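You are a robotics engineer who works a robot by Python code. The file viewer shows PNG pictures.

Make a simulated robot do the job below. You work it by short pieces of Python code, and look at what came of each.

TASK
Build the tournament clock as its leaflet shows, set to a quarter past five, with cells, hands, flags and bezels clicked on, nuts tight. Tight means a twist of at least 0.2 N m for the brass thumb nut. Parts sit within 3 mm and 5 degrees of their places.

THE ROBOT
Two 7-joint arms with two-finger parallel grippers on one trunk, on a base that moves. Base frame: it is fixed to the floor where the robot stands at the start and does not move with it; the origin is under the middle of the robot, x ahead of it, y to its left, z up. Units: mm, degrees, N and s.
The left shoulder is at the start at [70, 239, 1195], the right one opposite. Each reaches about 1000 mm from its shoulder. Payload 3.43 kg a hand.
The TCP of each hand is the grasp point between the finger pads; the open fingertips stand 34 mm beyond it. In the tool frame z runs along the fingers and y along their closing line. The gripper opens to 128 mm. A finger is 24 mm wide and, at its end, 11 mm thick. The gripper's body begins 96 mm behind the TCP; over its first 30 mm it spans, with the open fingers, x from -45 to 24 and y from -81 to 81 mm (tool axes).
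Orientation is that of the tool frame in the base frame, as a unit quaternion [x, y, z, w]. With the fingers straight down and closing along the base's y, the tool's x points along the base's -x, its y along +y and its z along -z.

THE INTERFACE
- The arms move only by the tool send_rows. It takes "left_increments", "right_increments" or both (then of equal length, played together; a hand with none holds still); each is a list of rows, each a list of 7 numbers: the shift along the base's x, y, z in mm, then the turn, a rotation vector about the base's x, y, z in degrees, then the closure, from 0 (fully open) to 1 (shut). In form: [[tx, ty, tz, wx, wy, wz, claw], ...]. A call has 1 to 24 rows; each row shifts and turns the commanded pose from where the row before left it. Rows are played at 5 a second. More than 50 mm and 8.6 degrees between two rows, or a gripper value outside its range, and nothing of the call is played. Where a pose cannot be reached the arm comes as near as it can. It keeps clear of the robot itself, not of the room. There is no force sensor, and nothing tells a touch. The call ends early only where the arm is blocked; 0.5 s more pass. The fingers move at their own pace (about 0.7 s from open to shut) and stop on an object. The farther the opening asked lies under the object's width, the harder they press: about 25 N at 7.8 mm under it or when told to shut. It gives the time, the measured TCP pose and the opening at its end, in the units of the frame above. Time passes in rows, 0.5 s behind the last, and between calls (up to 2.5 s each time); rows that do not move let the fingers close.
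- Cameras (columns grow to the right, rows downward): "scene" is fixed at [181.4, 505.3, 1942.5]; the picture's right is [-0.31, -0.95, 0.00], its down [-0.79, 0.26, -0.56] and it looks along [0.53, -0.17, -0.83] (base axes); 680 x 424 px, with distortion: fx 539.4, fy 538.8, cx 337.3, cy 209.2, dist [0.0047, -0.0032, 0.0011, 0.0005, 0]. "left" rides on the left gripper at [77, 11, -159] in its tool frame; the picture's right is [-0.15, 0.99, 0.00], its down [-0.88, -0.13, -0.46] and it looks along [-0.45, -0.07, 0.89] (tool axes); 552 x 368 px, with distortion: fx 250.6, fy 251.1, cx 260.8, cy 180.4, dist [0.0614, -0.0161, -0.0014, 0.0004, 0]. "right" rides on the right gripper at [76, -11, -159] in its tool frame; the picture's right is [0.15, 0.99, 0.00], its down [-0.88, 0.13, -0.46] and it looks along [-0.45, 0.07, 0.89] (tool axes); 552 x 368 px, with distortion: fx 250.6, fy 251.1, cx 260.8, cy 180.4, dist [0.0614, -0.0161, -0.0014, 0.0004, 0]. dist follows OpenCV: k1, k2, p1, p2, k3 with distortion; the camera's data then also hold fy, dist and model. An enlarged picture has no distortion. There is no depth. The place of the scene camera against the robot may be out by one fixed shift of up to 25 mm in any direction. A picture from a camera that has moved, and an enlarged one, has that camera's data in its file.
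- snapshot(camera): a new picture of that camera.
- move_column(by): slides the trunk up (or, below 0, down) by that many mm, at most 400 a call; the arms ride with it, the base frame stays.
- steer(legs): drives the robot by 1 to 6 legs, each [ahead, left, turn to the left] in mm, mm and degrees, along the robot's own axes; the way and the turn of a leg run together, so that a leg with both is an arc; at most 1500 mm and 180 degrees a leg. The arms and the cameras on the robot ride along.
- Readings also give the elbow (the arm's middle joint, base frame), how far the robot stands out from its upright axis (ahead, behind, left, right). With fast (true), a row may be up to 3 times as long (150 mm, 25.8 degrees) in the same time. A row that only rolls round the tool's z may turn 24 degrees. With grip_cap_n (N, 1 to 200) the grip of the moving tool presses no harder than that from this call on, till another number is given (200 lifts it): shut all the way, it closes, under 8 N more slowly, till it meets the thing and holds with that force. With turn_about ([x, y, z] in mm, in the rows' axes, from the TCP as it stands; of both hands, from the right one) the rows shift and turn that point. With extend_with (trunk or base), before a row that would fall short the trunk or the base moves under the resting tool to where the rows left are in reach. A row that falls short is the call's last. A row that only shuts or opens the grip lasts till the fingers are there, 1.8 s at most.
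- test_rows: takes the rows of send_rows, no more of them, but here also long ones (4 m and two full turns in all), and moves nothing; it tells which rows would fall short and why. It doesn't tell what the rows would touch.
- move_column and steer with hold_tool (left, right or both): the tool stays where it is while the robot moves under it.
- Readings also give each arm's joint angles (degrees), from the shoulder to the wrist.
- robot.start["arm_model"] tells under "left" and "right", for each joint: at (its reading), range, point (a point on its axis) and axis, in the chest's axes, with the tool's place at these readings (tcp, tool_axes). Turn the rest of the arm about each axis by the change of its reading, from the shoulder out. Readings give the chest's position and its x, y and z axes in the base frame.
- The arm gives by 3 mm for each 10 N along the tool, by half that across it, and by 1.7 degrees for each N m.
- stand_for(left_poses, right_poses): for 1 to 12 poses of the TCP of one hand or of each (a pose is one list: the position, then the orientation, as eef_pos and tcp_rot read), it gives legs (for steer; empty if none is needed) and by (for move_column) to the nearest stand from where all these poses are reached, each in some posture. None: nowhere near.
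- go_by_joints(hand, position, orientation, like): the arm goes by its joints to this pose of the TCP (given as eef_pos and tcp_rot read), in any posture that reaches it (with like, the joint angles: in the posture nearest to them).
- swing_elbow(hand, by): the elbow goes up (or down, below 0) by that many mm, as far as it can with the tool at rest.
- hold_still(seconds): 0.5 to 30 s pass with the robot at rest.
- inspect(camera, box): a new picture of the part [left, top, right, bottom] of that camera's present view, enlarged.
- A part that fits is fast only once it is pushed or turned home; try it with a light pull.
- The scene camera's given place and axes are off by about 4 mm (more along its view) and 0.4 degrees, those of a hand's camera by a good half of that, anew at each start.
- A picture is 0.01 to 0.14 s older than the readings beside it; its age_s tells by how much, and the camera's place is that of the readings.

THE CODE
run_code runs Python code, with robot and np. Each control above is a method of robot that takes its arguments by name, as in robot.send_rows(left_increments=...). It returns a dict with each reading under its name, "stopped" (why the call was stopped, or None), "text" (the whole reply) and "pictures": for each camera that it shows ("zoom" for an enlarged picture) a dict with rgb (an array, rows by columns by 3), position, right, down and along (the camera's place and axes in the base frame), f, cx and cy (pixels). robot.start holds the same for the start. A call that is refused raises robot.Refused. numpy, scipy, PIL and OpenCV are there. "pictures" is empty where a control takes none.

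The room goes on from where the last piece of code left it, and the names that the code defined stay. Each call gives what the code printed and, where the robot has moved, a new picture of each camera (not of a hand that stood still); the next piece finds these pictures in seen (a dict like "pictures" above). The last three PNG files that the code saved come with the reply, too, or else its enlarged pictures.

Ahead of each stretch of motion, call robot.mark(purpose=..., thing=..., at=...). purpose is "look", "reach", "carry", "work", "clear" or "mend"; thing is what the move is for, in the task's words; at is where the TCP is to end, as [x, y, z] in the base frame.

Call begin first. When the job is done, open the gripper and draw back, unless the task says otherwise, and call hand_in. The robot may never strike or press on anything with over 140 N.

Request:
begin()

```text
The code runs in /workdir/runs/start0.
time: 0.0
left_eef_pos: [544.4, 348.4, 1097.0]
left_tcp_rot: [-0.001, 1.0, -0.001, -0.001]
left_gripper_width: 127.9
left_joint angles: [96.5, 57.7, -76.2, 109.3, -80.1, 106.9, -126.5]
left_elbow: [323.4, 584.4, 1235.7]
right_eef_pos: [511.5, -98.3, 1118.8]
right_tcp_rot: [0.0, 1.0, -0.001, 0.0]
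right_gripper_width: 128.0
right_joint angles: [118.9, 29.8, -101.2, 112.2, -65.7, 84.3, -101.2]
right_elbow: [413.8, -421.4, 1378.3]
trunk travel left (down, up): [-675.0, 265.0]
robot x, y, heading: [2.2, 3.5, -0.1]
stands out: [600.0, 299.0, 665.0, 495.0]
chest position: [5.9, 0.2, 1194.2]
chest axes: [[1.0, 0.0, -0.0039], [0.0, 1.0, -0.0009], [0.0039, 0.0009, 1.0]]
at 0 s; pictures: scene, right, left
```

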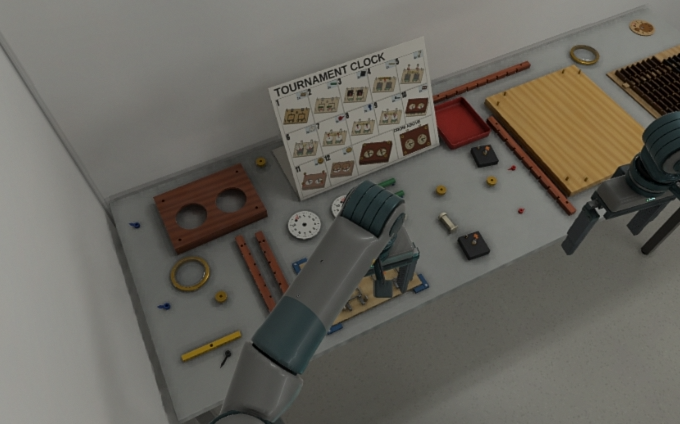

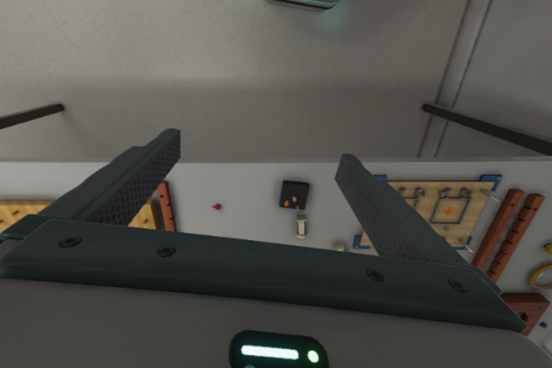

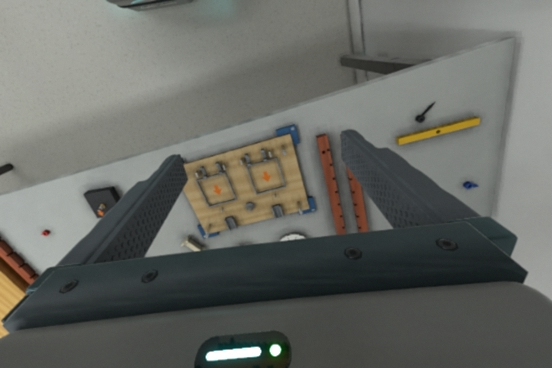

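```python
print(robot.start.keys())
r=robot.inspect(camera="scene", box=[260,25,450,205])
print(r['text'])
z=r['pictures']['zoom']
print({k:(v if k!='rgb' else v.shape) for k,v in z.items()})
print(robot.start['arm_model'])
```

```text
dict_keys(['stopped', 'text', 'time', 'left_eef_pos', 'left_tcp_rot', 'left_gripper_width', 'left_joint angles', 'left_elbow', 'right_eef_pos', 'right_tcp_rot', 'right_gripper_width', 'right_joint angles', 'right_elbow', 'trunk travel left (down, up)', 'robot x, y, heading', 'stands out', 'chest position', 'chest axes', 'pictures', 'arm_model'])
2.35 times; it has an f, cx and cy of its own
{'position': array([ 181.4,  505.3, 1942.5]), 'right': array([-0.3088, -0.9511,  0.    ]), 'down': array([-0.7884,  0.2559, -0.5594]), 'along': array([ 0.532 , -0.1727, -0.8289]), 'f': 1266.0, 'cx': 298.4, 'cy': 433.1, 'age_s': 0.107, 'rgb': (423, 680, 3)}
{'left': {'at': [96.51, 57.72, -76.19, 109.29, -80.11, 106.86, -126.49], 'range': [[-66.0, 170.0], [-23.0, 147.0], [-147.0, 147.0], [2.0, 144.0], [-164.0, 164.0], [-115.0, 115.0], [-172.0, 172.0]], 'point': [[65.3, 162.2, 0.8], [65.3, 238.4, 0.8], [133.4, 347.0, 9.0], [318.2, 583.6, 38.9], [404.2, 521.2, 76.0], [534.2, 345.2, 143.2], [534.5, 345.2, 88.2]], 'axis': [[0.0, -1.0, -0.0009], [-0.1173, -0.0009, 0.9931], [-0.5303, -0.8454, -0.0634], [0.3144, -0.1267, -0.9408], [-0.568, 0.769, -0.2933], [0.8033, 0.5955, 0.0057], [-0.0067, -0.0006, 1.0]], 'slides': [False, False, False, False, False, False, False], 'tcp': [535.8, 345.4, -92.8], 'tool_axes': [[-1.0, -0.0011, -0.0067], [-0.0011, 1.0, 0.0006], [0.0067, 0.0006, -1.0]]}, 'right': {'at': [118.89, 29.78, -101.22, 112.2, -65.68, 84.32, -101.23], 'range': [[-66.0, 170.0], [-23.0, 147.0], [-147.0, 147.0], [2.0, 144.0], [-164.0, 164.0], [-115.0, 115.0],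 [-172.0, 172.0]], 'point': [[65.3, -164.4, 0.5], [65.3, -240.5, 0.4], [162.7, -304.4, 54.6], [407.1, -425.7, 183.3], [457.5, -325.1, 186.5], [502.2, -101.7, 164.4], [502.6, -101.6, 109.4]], 'axis': [[0.0, -1.0, -0.0009], [0.4866, 0.0008, -0.8736], [0.7583, -0.497, 0.4219], [-0.3929, 0.168, 0.9041], [0.1952, 0.976, -0.0965], [-0.9807, 0.1955, -0.0069], [0.0072, 0.0011, -1.0]], 'slides': [False, False, False, False, False, False, False], 'tcp': [503.9, -101.4, -71.5], 'tool_axes': [[-1.0, 0.0007, -0.0072], [0.0007, 1.0, 0.0011], [0.0072, 0.0011, -1.0]]}}
at 0 s; pictures: 002_zoom.png
```

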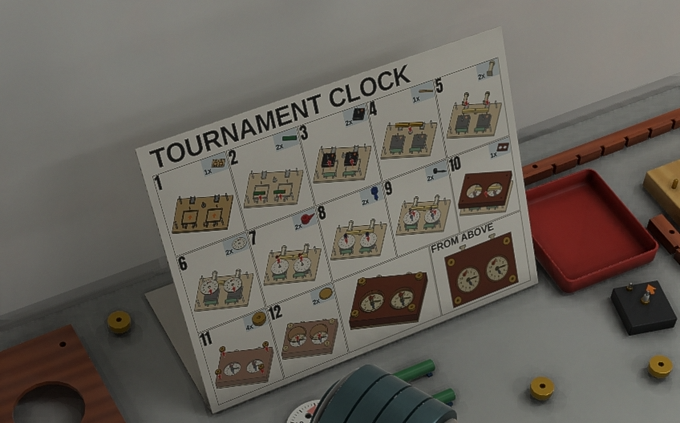

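```python
from PIL import Image
import cv2
def zoom(cam, box, name=None, sc=2):
    r=robot.inspect(camera=cam, box=box)
    z=r['pictures']['zoom']
    if name:
        im=Image.fromarray(z['rgb'])
        im=im.resize((int(im.width*sc),int(im.height*sc)),Image.LANCZOS)
        a=np.asarray(im).astype(float)
        a=np.clip(a*1.45,0,255).astype(np.uint8)
        Image.fromarray(a).save(name)
    return z
zoom("scene",[272,78,352,130],'a.png')
zoom("scene",[332,62,412,114],'b.png')
zoom("scene",[362,50,442,102],'c.png')
```

```text
at 0 s; pictures: a.png, b.png, c.png
```

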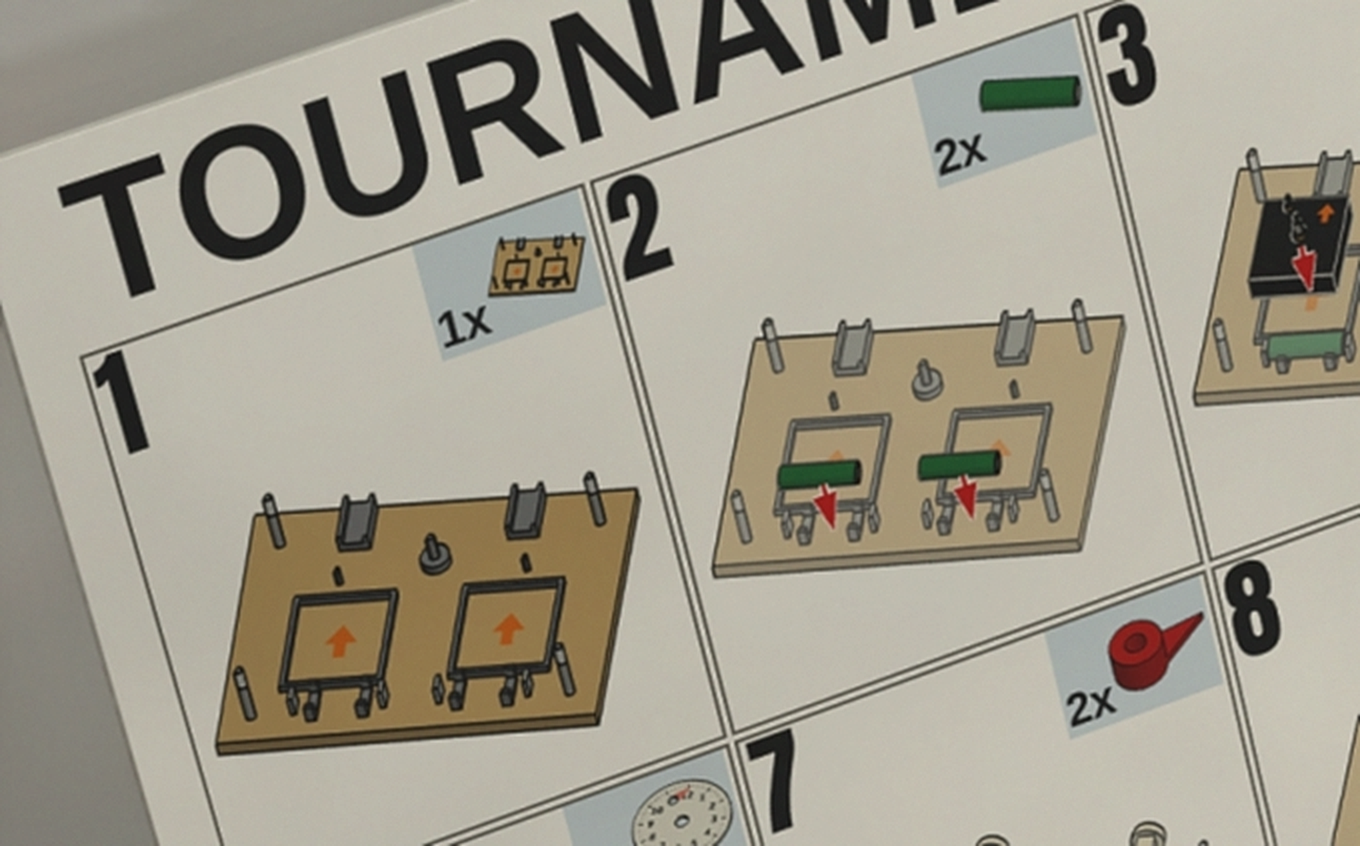

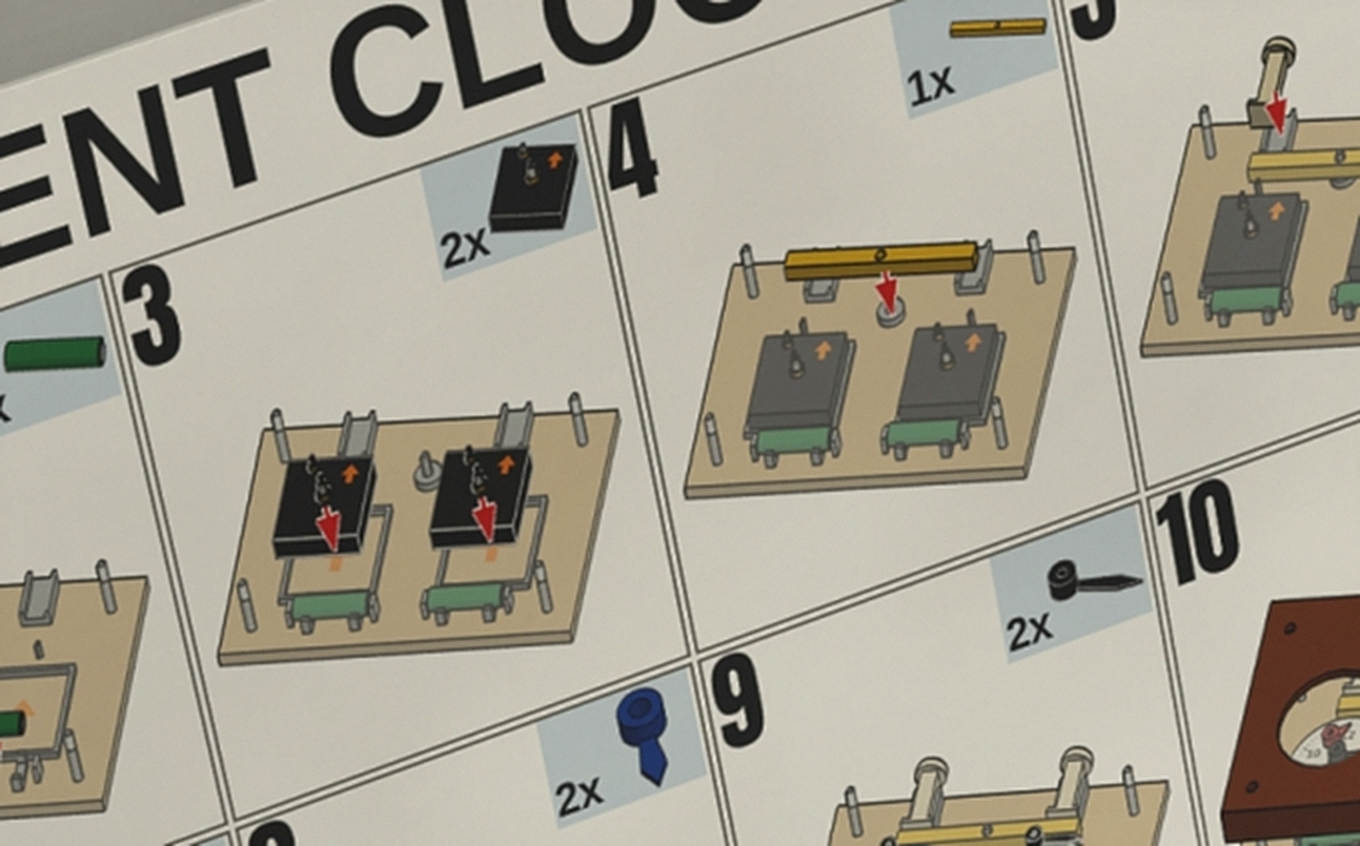

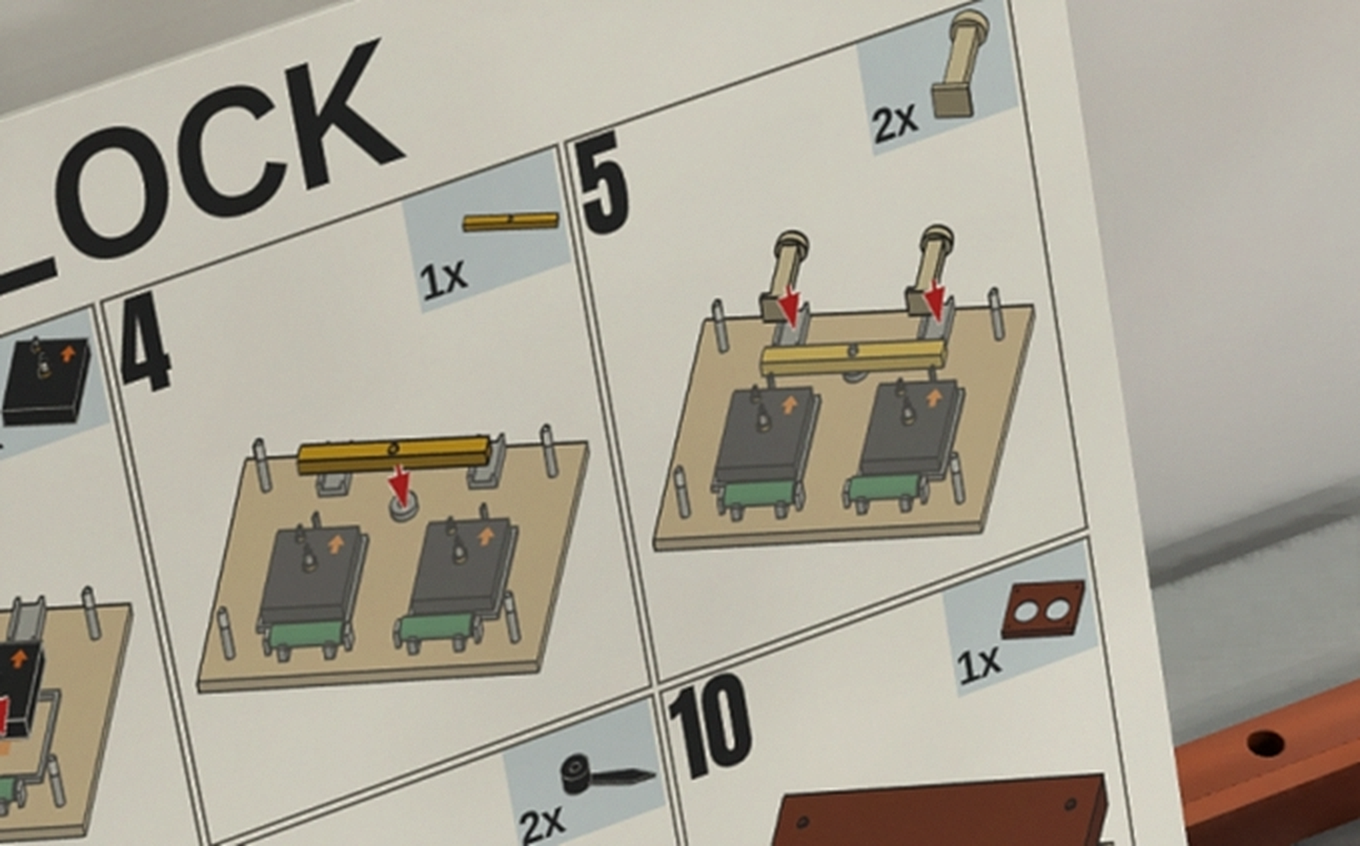

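```python
zoom("scene",[280,115,352,165],'a.png')
zoom("scene",[342,98,414,145],'b.png')
zoom("scene",[372,85,444,132],'c.png')
```

```text
at 0 s; pictures: a.png, b.png, c.png
```

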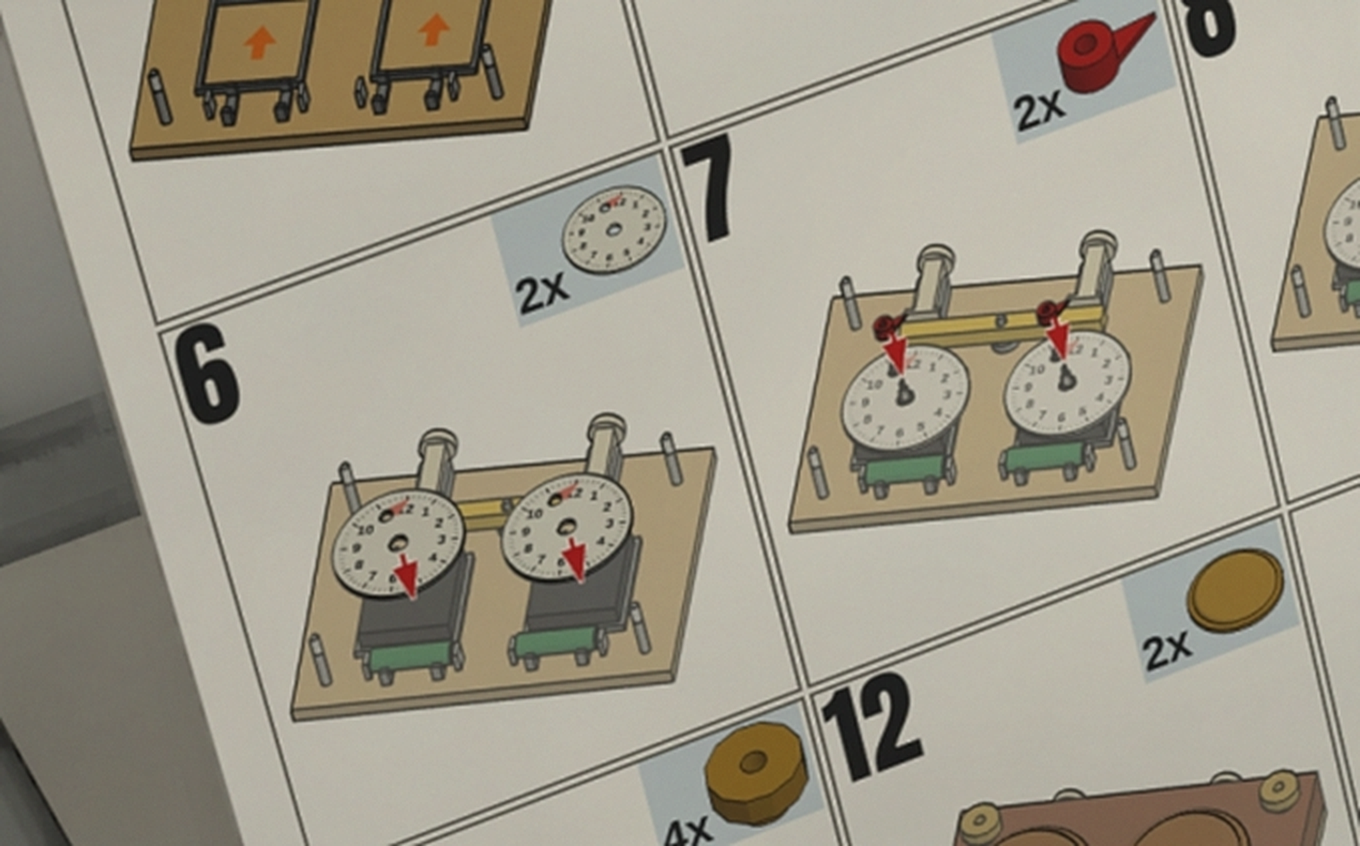

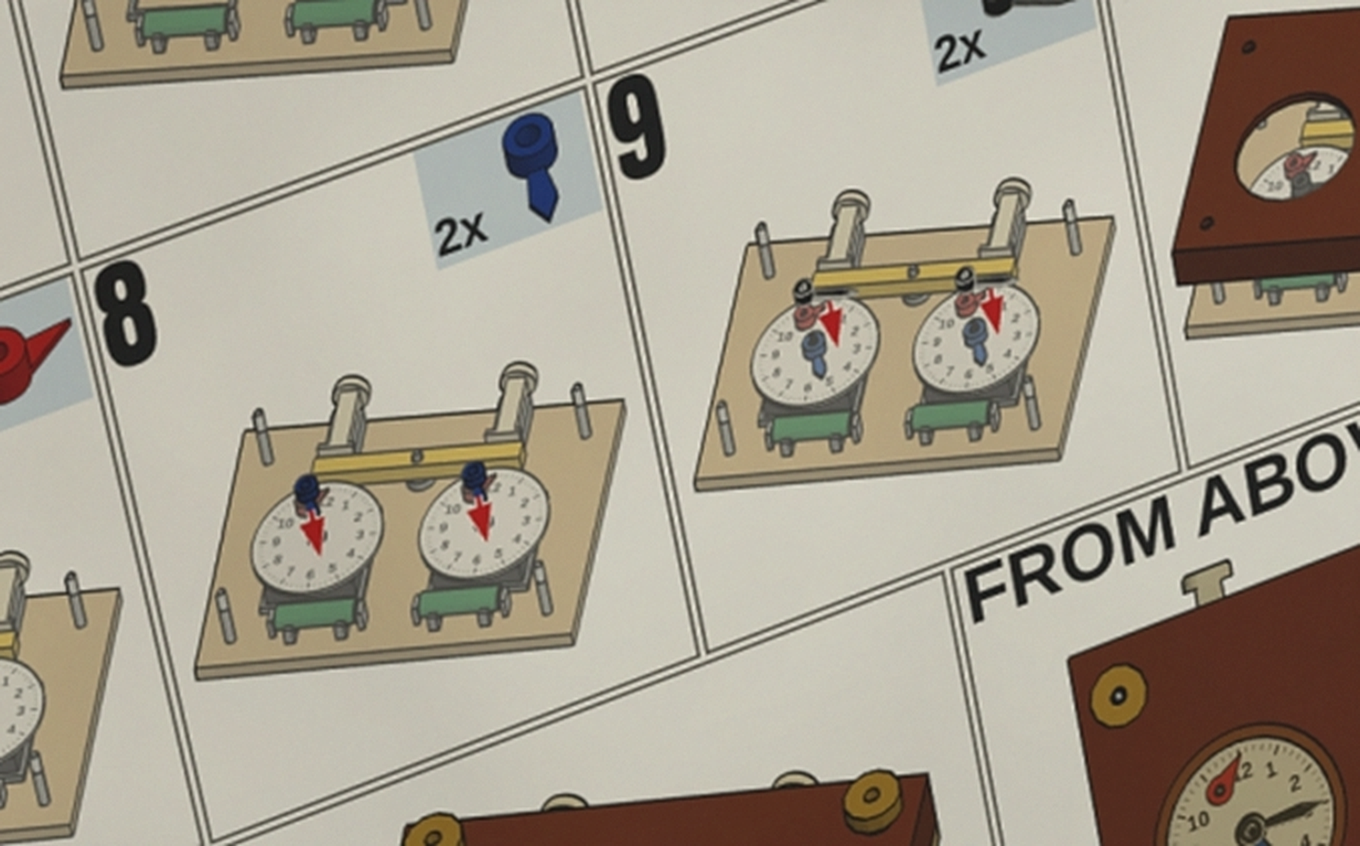

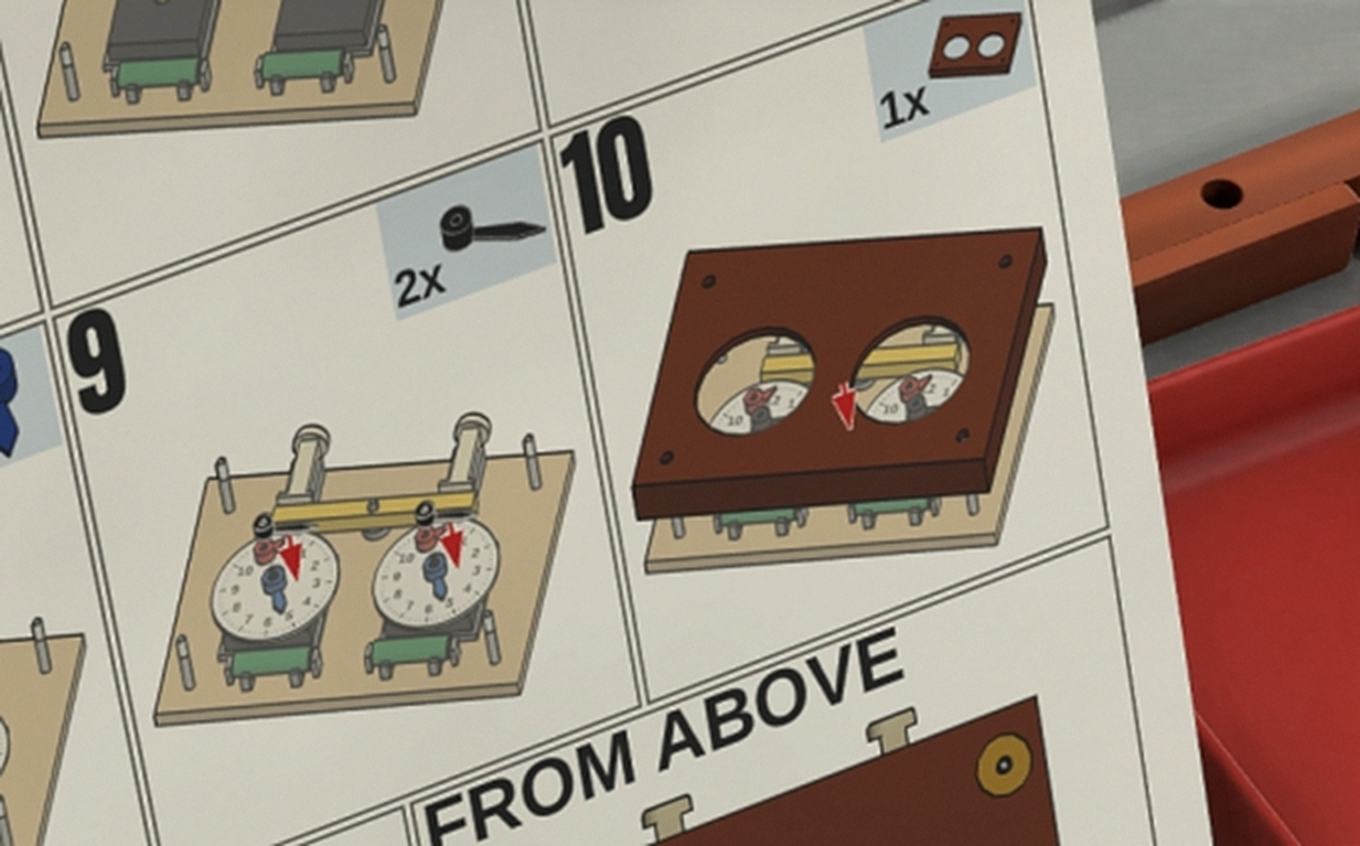

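```python
zoom("scene",[290,150,362,198],'a.png')
zoom("scene",[348,128,408,172],'b.png')
zoom("scene",[388,118,444,160],'c.png')
```

```text
at 0 s; pictures: a.png, b.png, c.png
```

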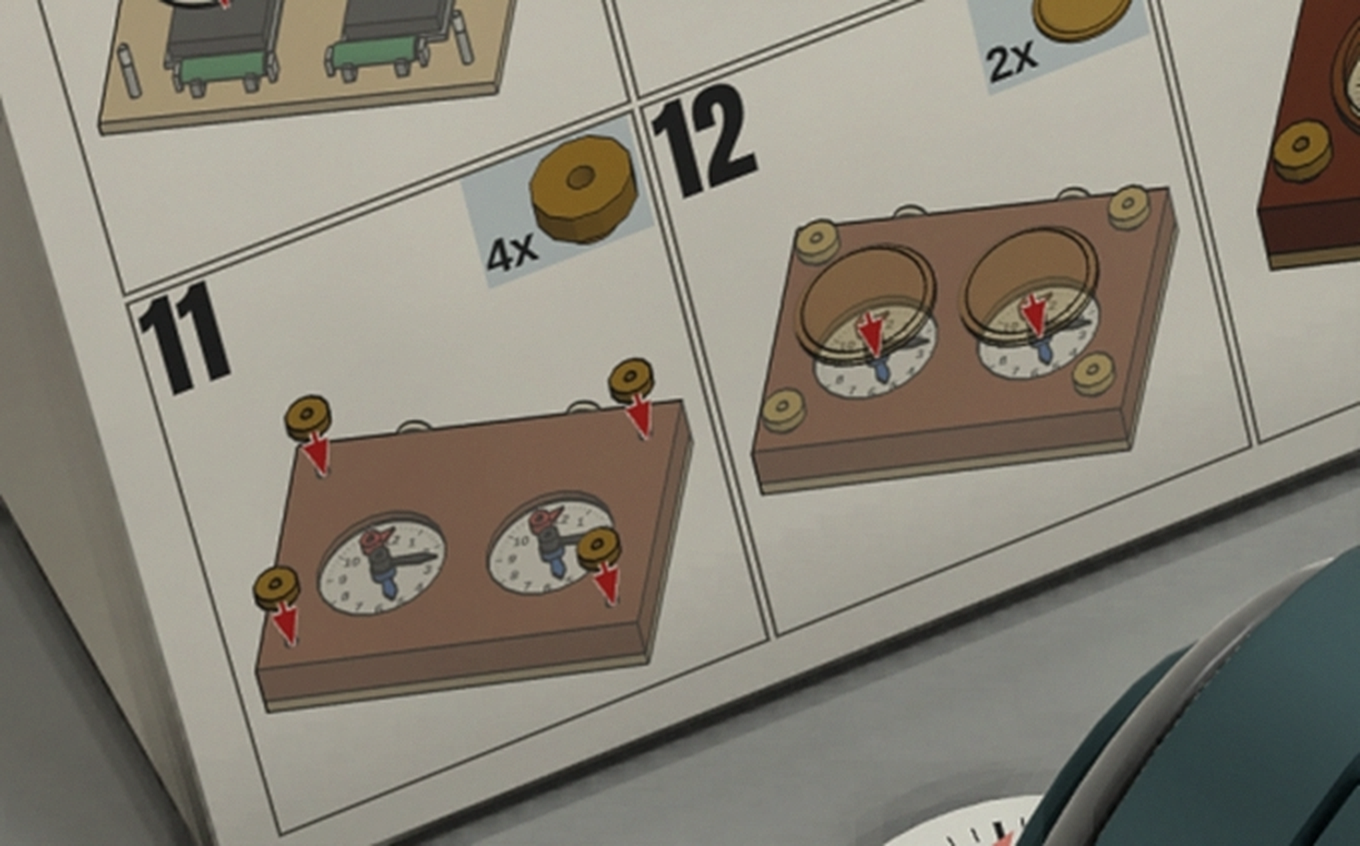

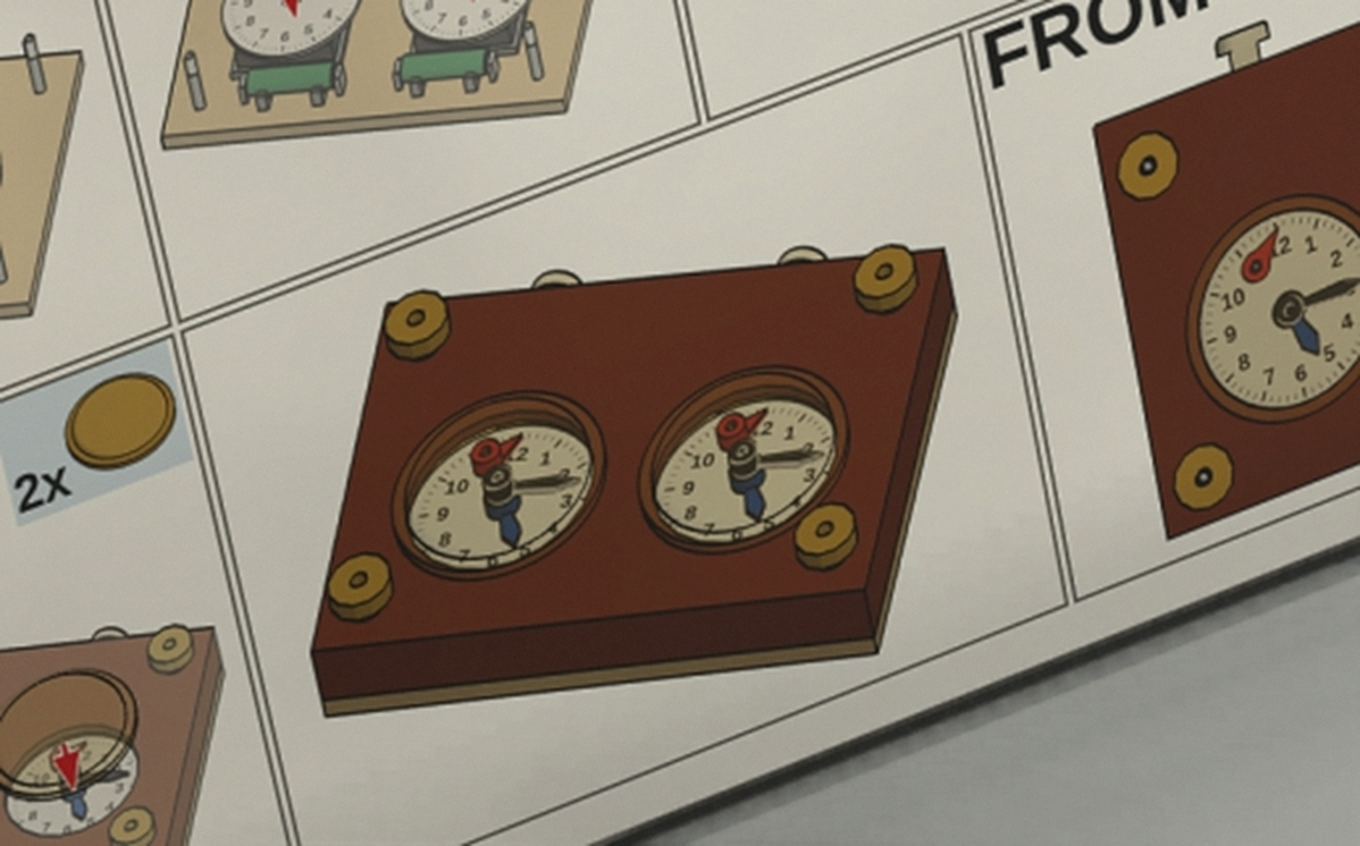

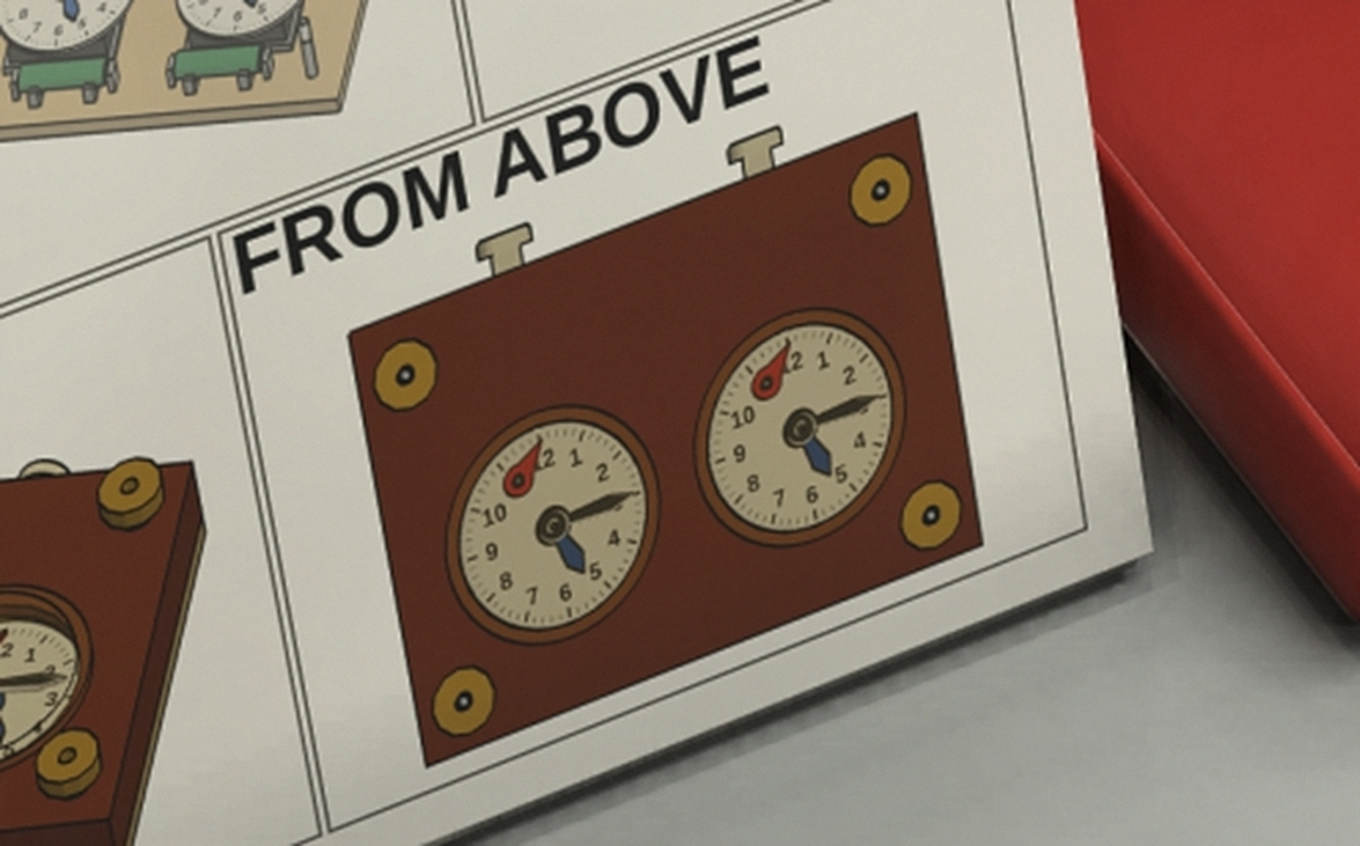

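```python
zoom("scene",[110,150,330,290],'a.png')
zoom("scene",[120,250,340,390],'b.png')
zoom("scene",[350,130,570,280],'c.png')
```

```text
at 0 s; pictures: a.png, b.png, c.png
```

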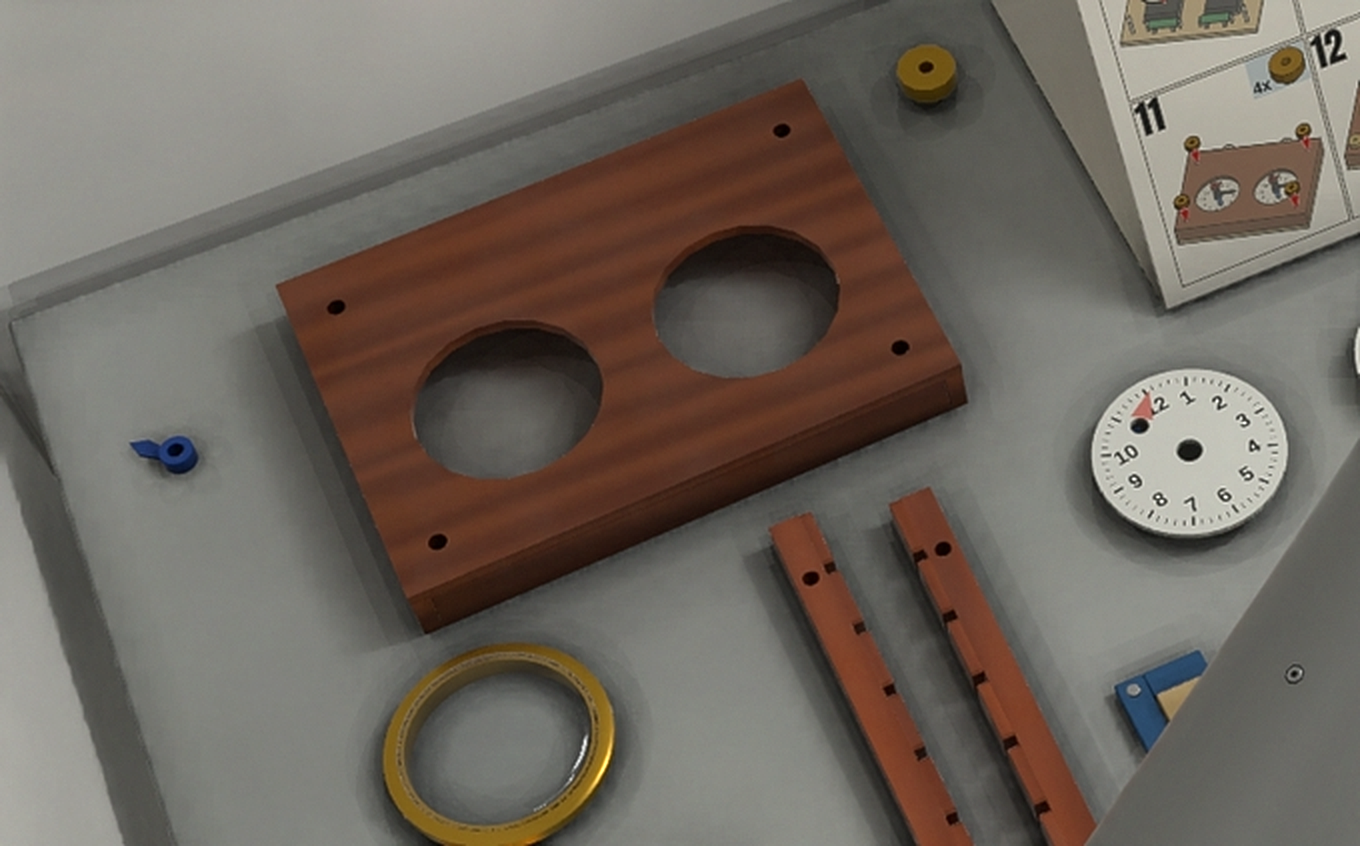

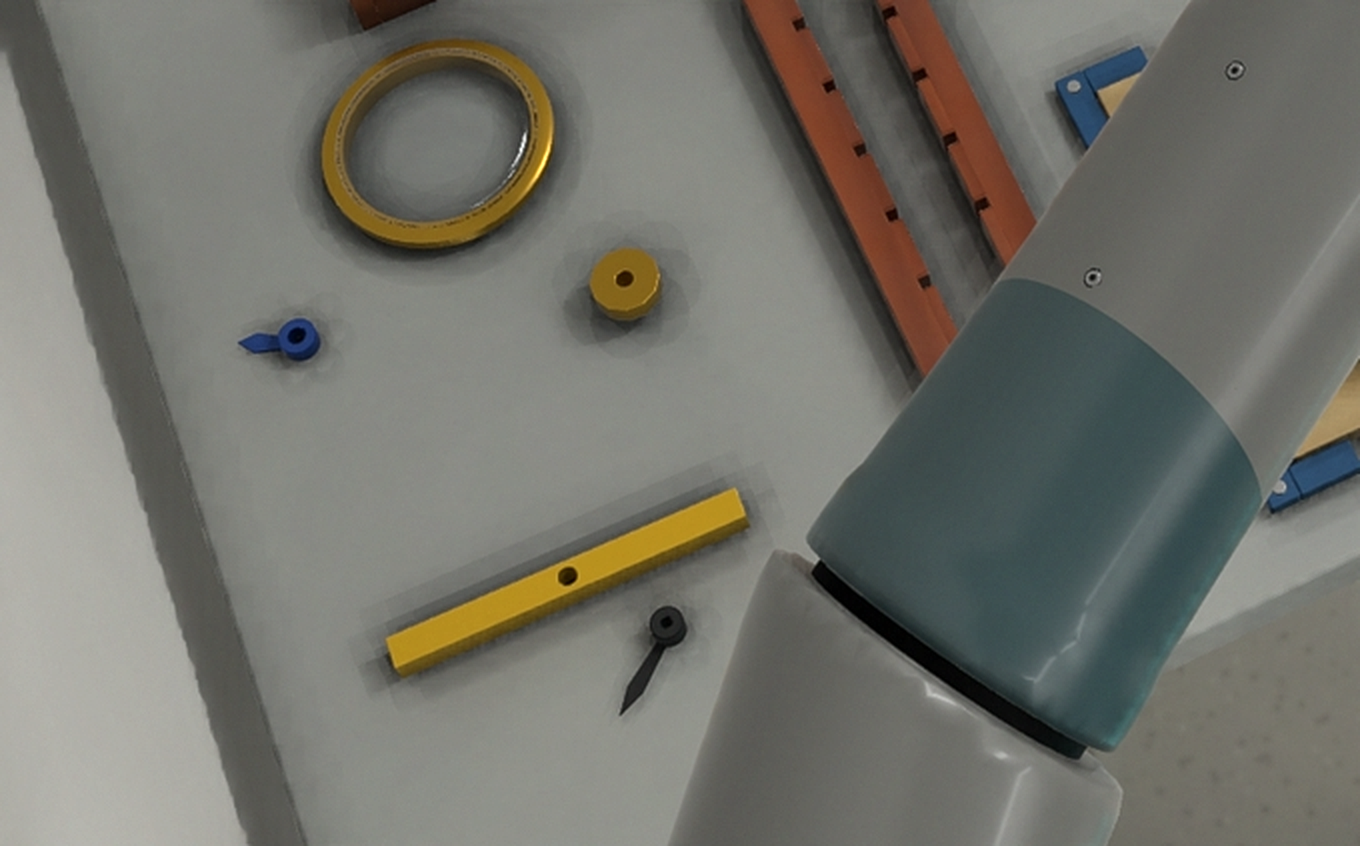

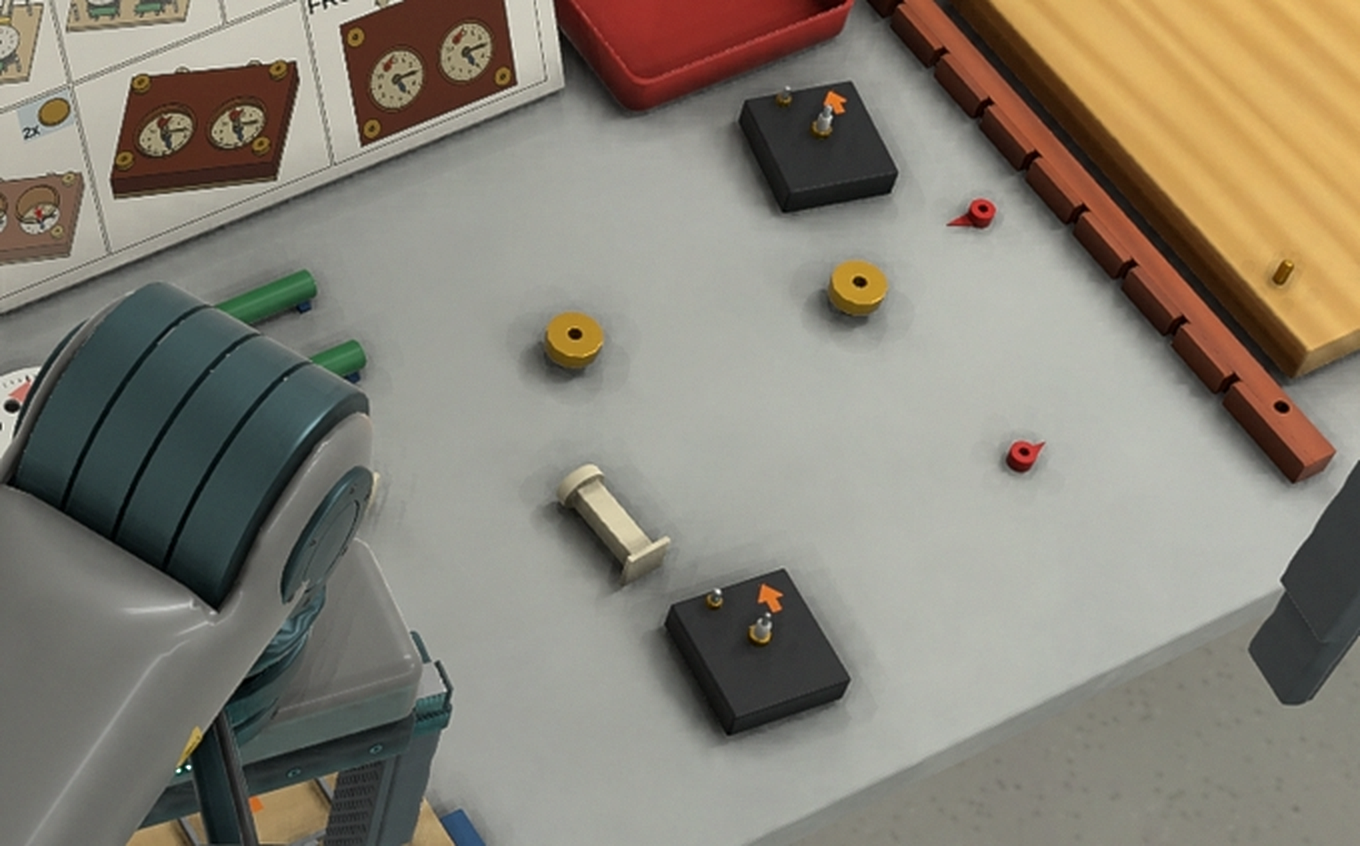

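```python
zoom("scene",[460,0,680,140],'a.png')
zoom("left",[170,115,330,245],'b.png',2.4)
zoom("right",[345,160,515,270],'c.png',2.4)
```

```text
at 0 s; pictures: a.png, b.png, c.png
```

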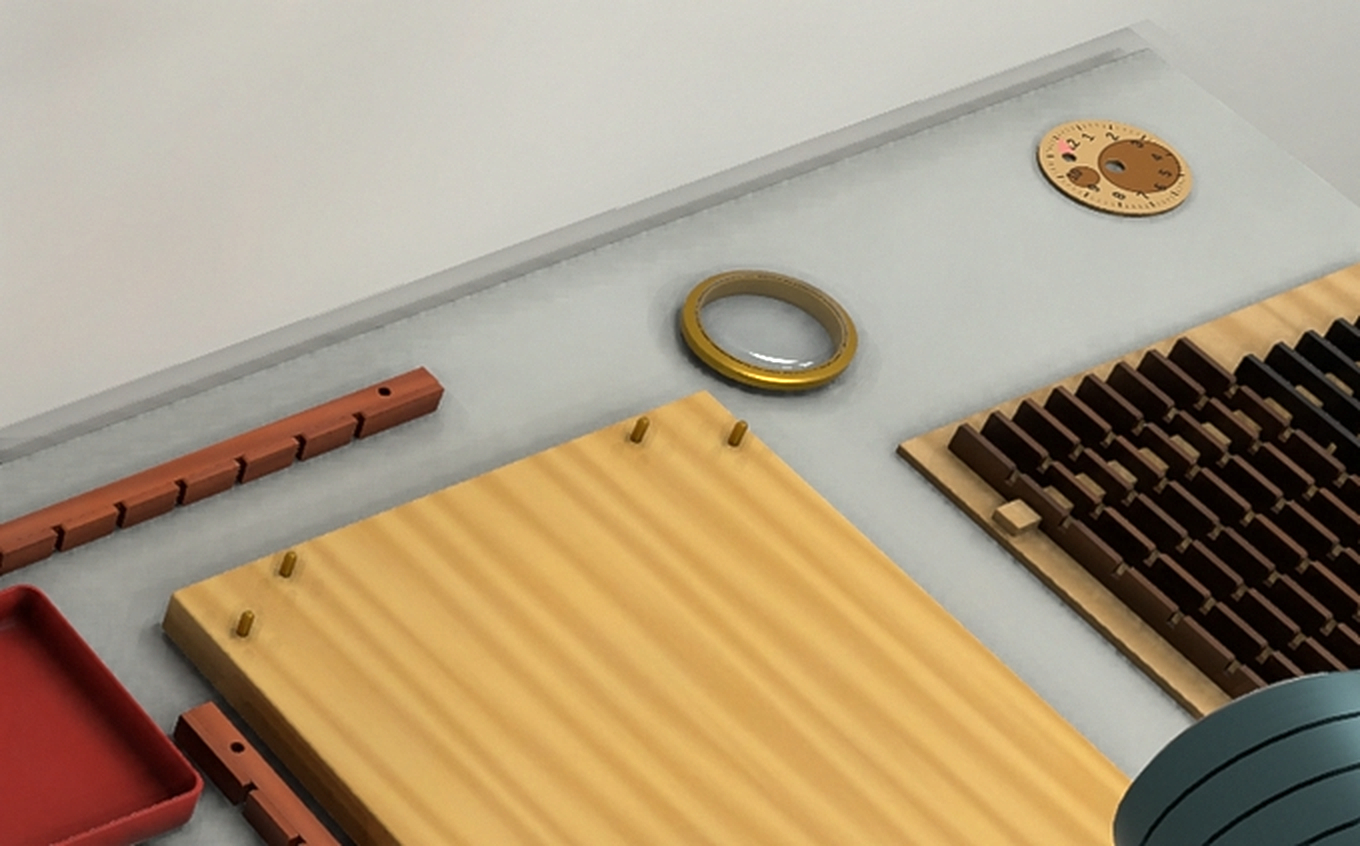

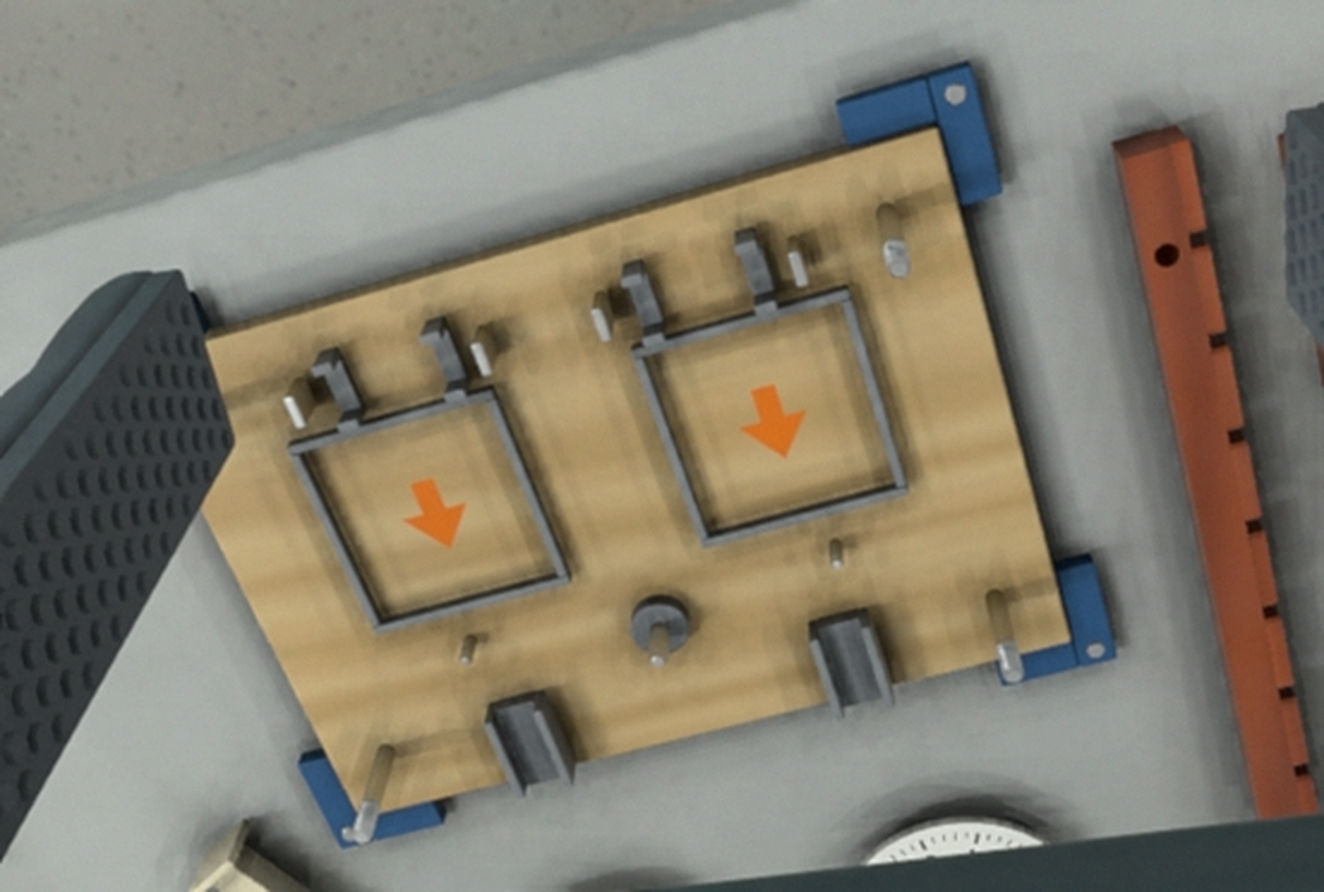

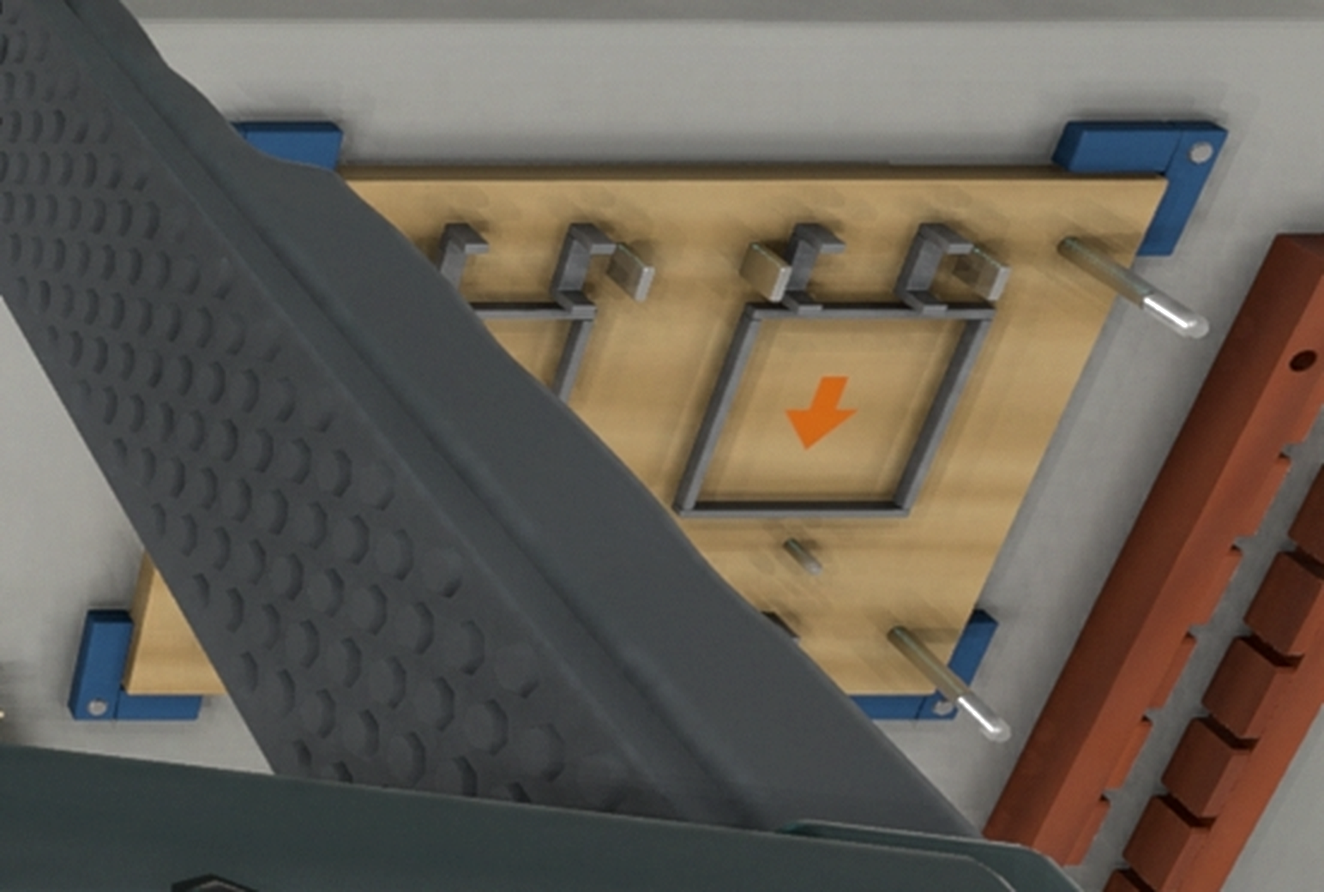

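```python
from scipy.spatial.transform import Rotation as Rot
from scipy.optimize import least_squares
from PIL import ImageDraw, ImageFont
np.set_printoptions(precision=2,suppress=True,linewidth=160)
print({k:(v if k!='rgb' else v.shape) for k,v in robot.start['pictures']['left'].items()})
def camR(p): 
    R=np.stack([p['right'],p['down'],p['along']],1)
    u,s,vt=np.linalg.svd(R); return u@vt
def ray(p,u,v):
    d=np.array([(u-p['cx'])/p['f'],(v-p['cy'])/p.get('fy',p['f']),1.0])
    if p.get('dist') is not None:
        K=np.array([[p['f'],0,p['cx']],[0,p.get('fy',p['f']),p['cy']],[0,0,1]])
        q=cv2.undistortPoints(np.array([[[u,v]]],float),K,np.array(p['dist'],float))[0,0]
        d=np.array([q[0],q[1],1.0])
    d=camR(p)@d
    return np.array(p['position'],float), d/np.linalg.norm(d)
def onz(p,u,v,z):
    o,d=ray(p,u,v); return o+d*(z-o[2])/d[2]
def proj(p,P):
    P=np.asarray(P,float); c=(P-p['position'])@camR(p)
    x=c[...,0]/c[...,2]; y=c[...,1]/c[...,2]
    if p.get('dist') is not None:
        k1,k2,p1,p2,k3=p['dist']; r2=x*x+y*y; g=1+k1*r2+k2*r2*r2+k3*r2**3
        x,y=x*g+2*p1*x*y+p2*(r2+2*x*x), y*g+p1*(r2+2*y*y)+2*p2*x*y
    return np.stack([x*p['f']+p['cx'],y*p.get('fy',p['f'])+p['cy']],-1)
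def tri(obs):
    A=np.zeros((3,3));b=np.zeros(3);rs=[ray(*o) for o in obs]
    for o,d in rs:
        M=np.eye(3)-np.outer(d,d);A+=M;b+=M@o
    X=np.linalg.solve(A,b)
    return X,[float(np.linalg.norm(np.cross(X-o,d))) for o,d in rs]
zl=zoom("left",[170,115,330,245]); zr=zoom("right",[345,160,515,270]); 
print(zl['rgb'].shape,zr['rgb'].shape)
s=2.4
f=lambda u,v:((u+.5)/s-.5,(v+.5)/s-.5)
for a,b in [((955,94),(1199,153)),((1095,650),(943,707)),((349,835),(97,708)),((783,458),(808,449)),((1166,255),(1303,360))]:
    print(tri([(zl,*f(*a)),(zr,*f(*b))]))
```

```text
{'position': array([ 467.4,  359.3, 1255.1]), 'right': array([ 0.15,  0.99, -0.  ]), 'down': array([ 0.88, -0.13,  0.46]), 'along': array([ 0.45, -0.07, -0.89]), 'f': 250.6, 'cx': 260.8, 'cy': 180.4, 'fy': 251.1, 'dist': array([ 0.06, -0.02, -0.  ,  0.  ,  0.  ]), 'model': 'radial', 'age_s': 0.031, 'rgb': (368, 552, 3)}
(372, 552, 3) (372, 552, 3)
(array([599.89, 397.03, 808.75]), [1.5497310165007308, 1.5497310165007228])
(array([780.72, 424.23, 808.02]), [1.8580038074829393, 1.8580038074831735])
(array([818.42, 178.05, 807.35]), [1.9894445633334217, 1.9894445633335136])
(array([698.23, 338.14, 811.97]), [1.6288777597009174, 1.628877759700791])
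(array([649.44, 448.41, 817.45]), [1.5241923181433248, 1.5241923181432835])
at 0 s; pictures: 018_zoom.png, 019_zoom.png
```

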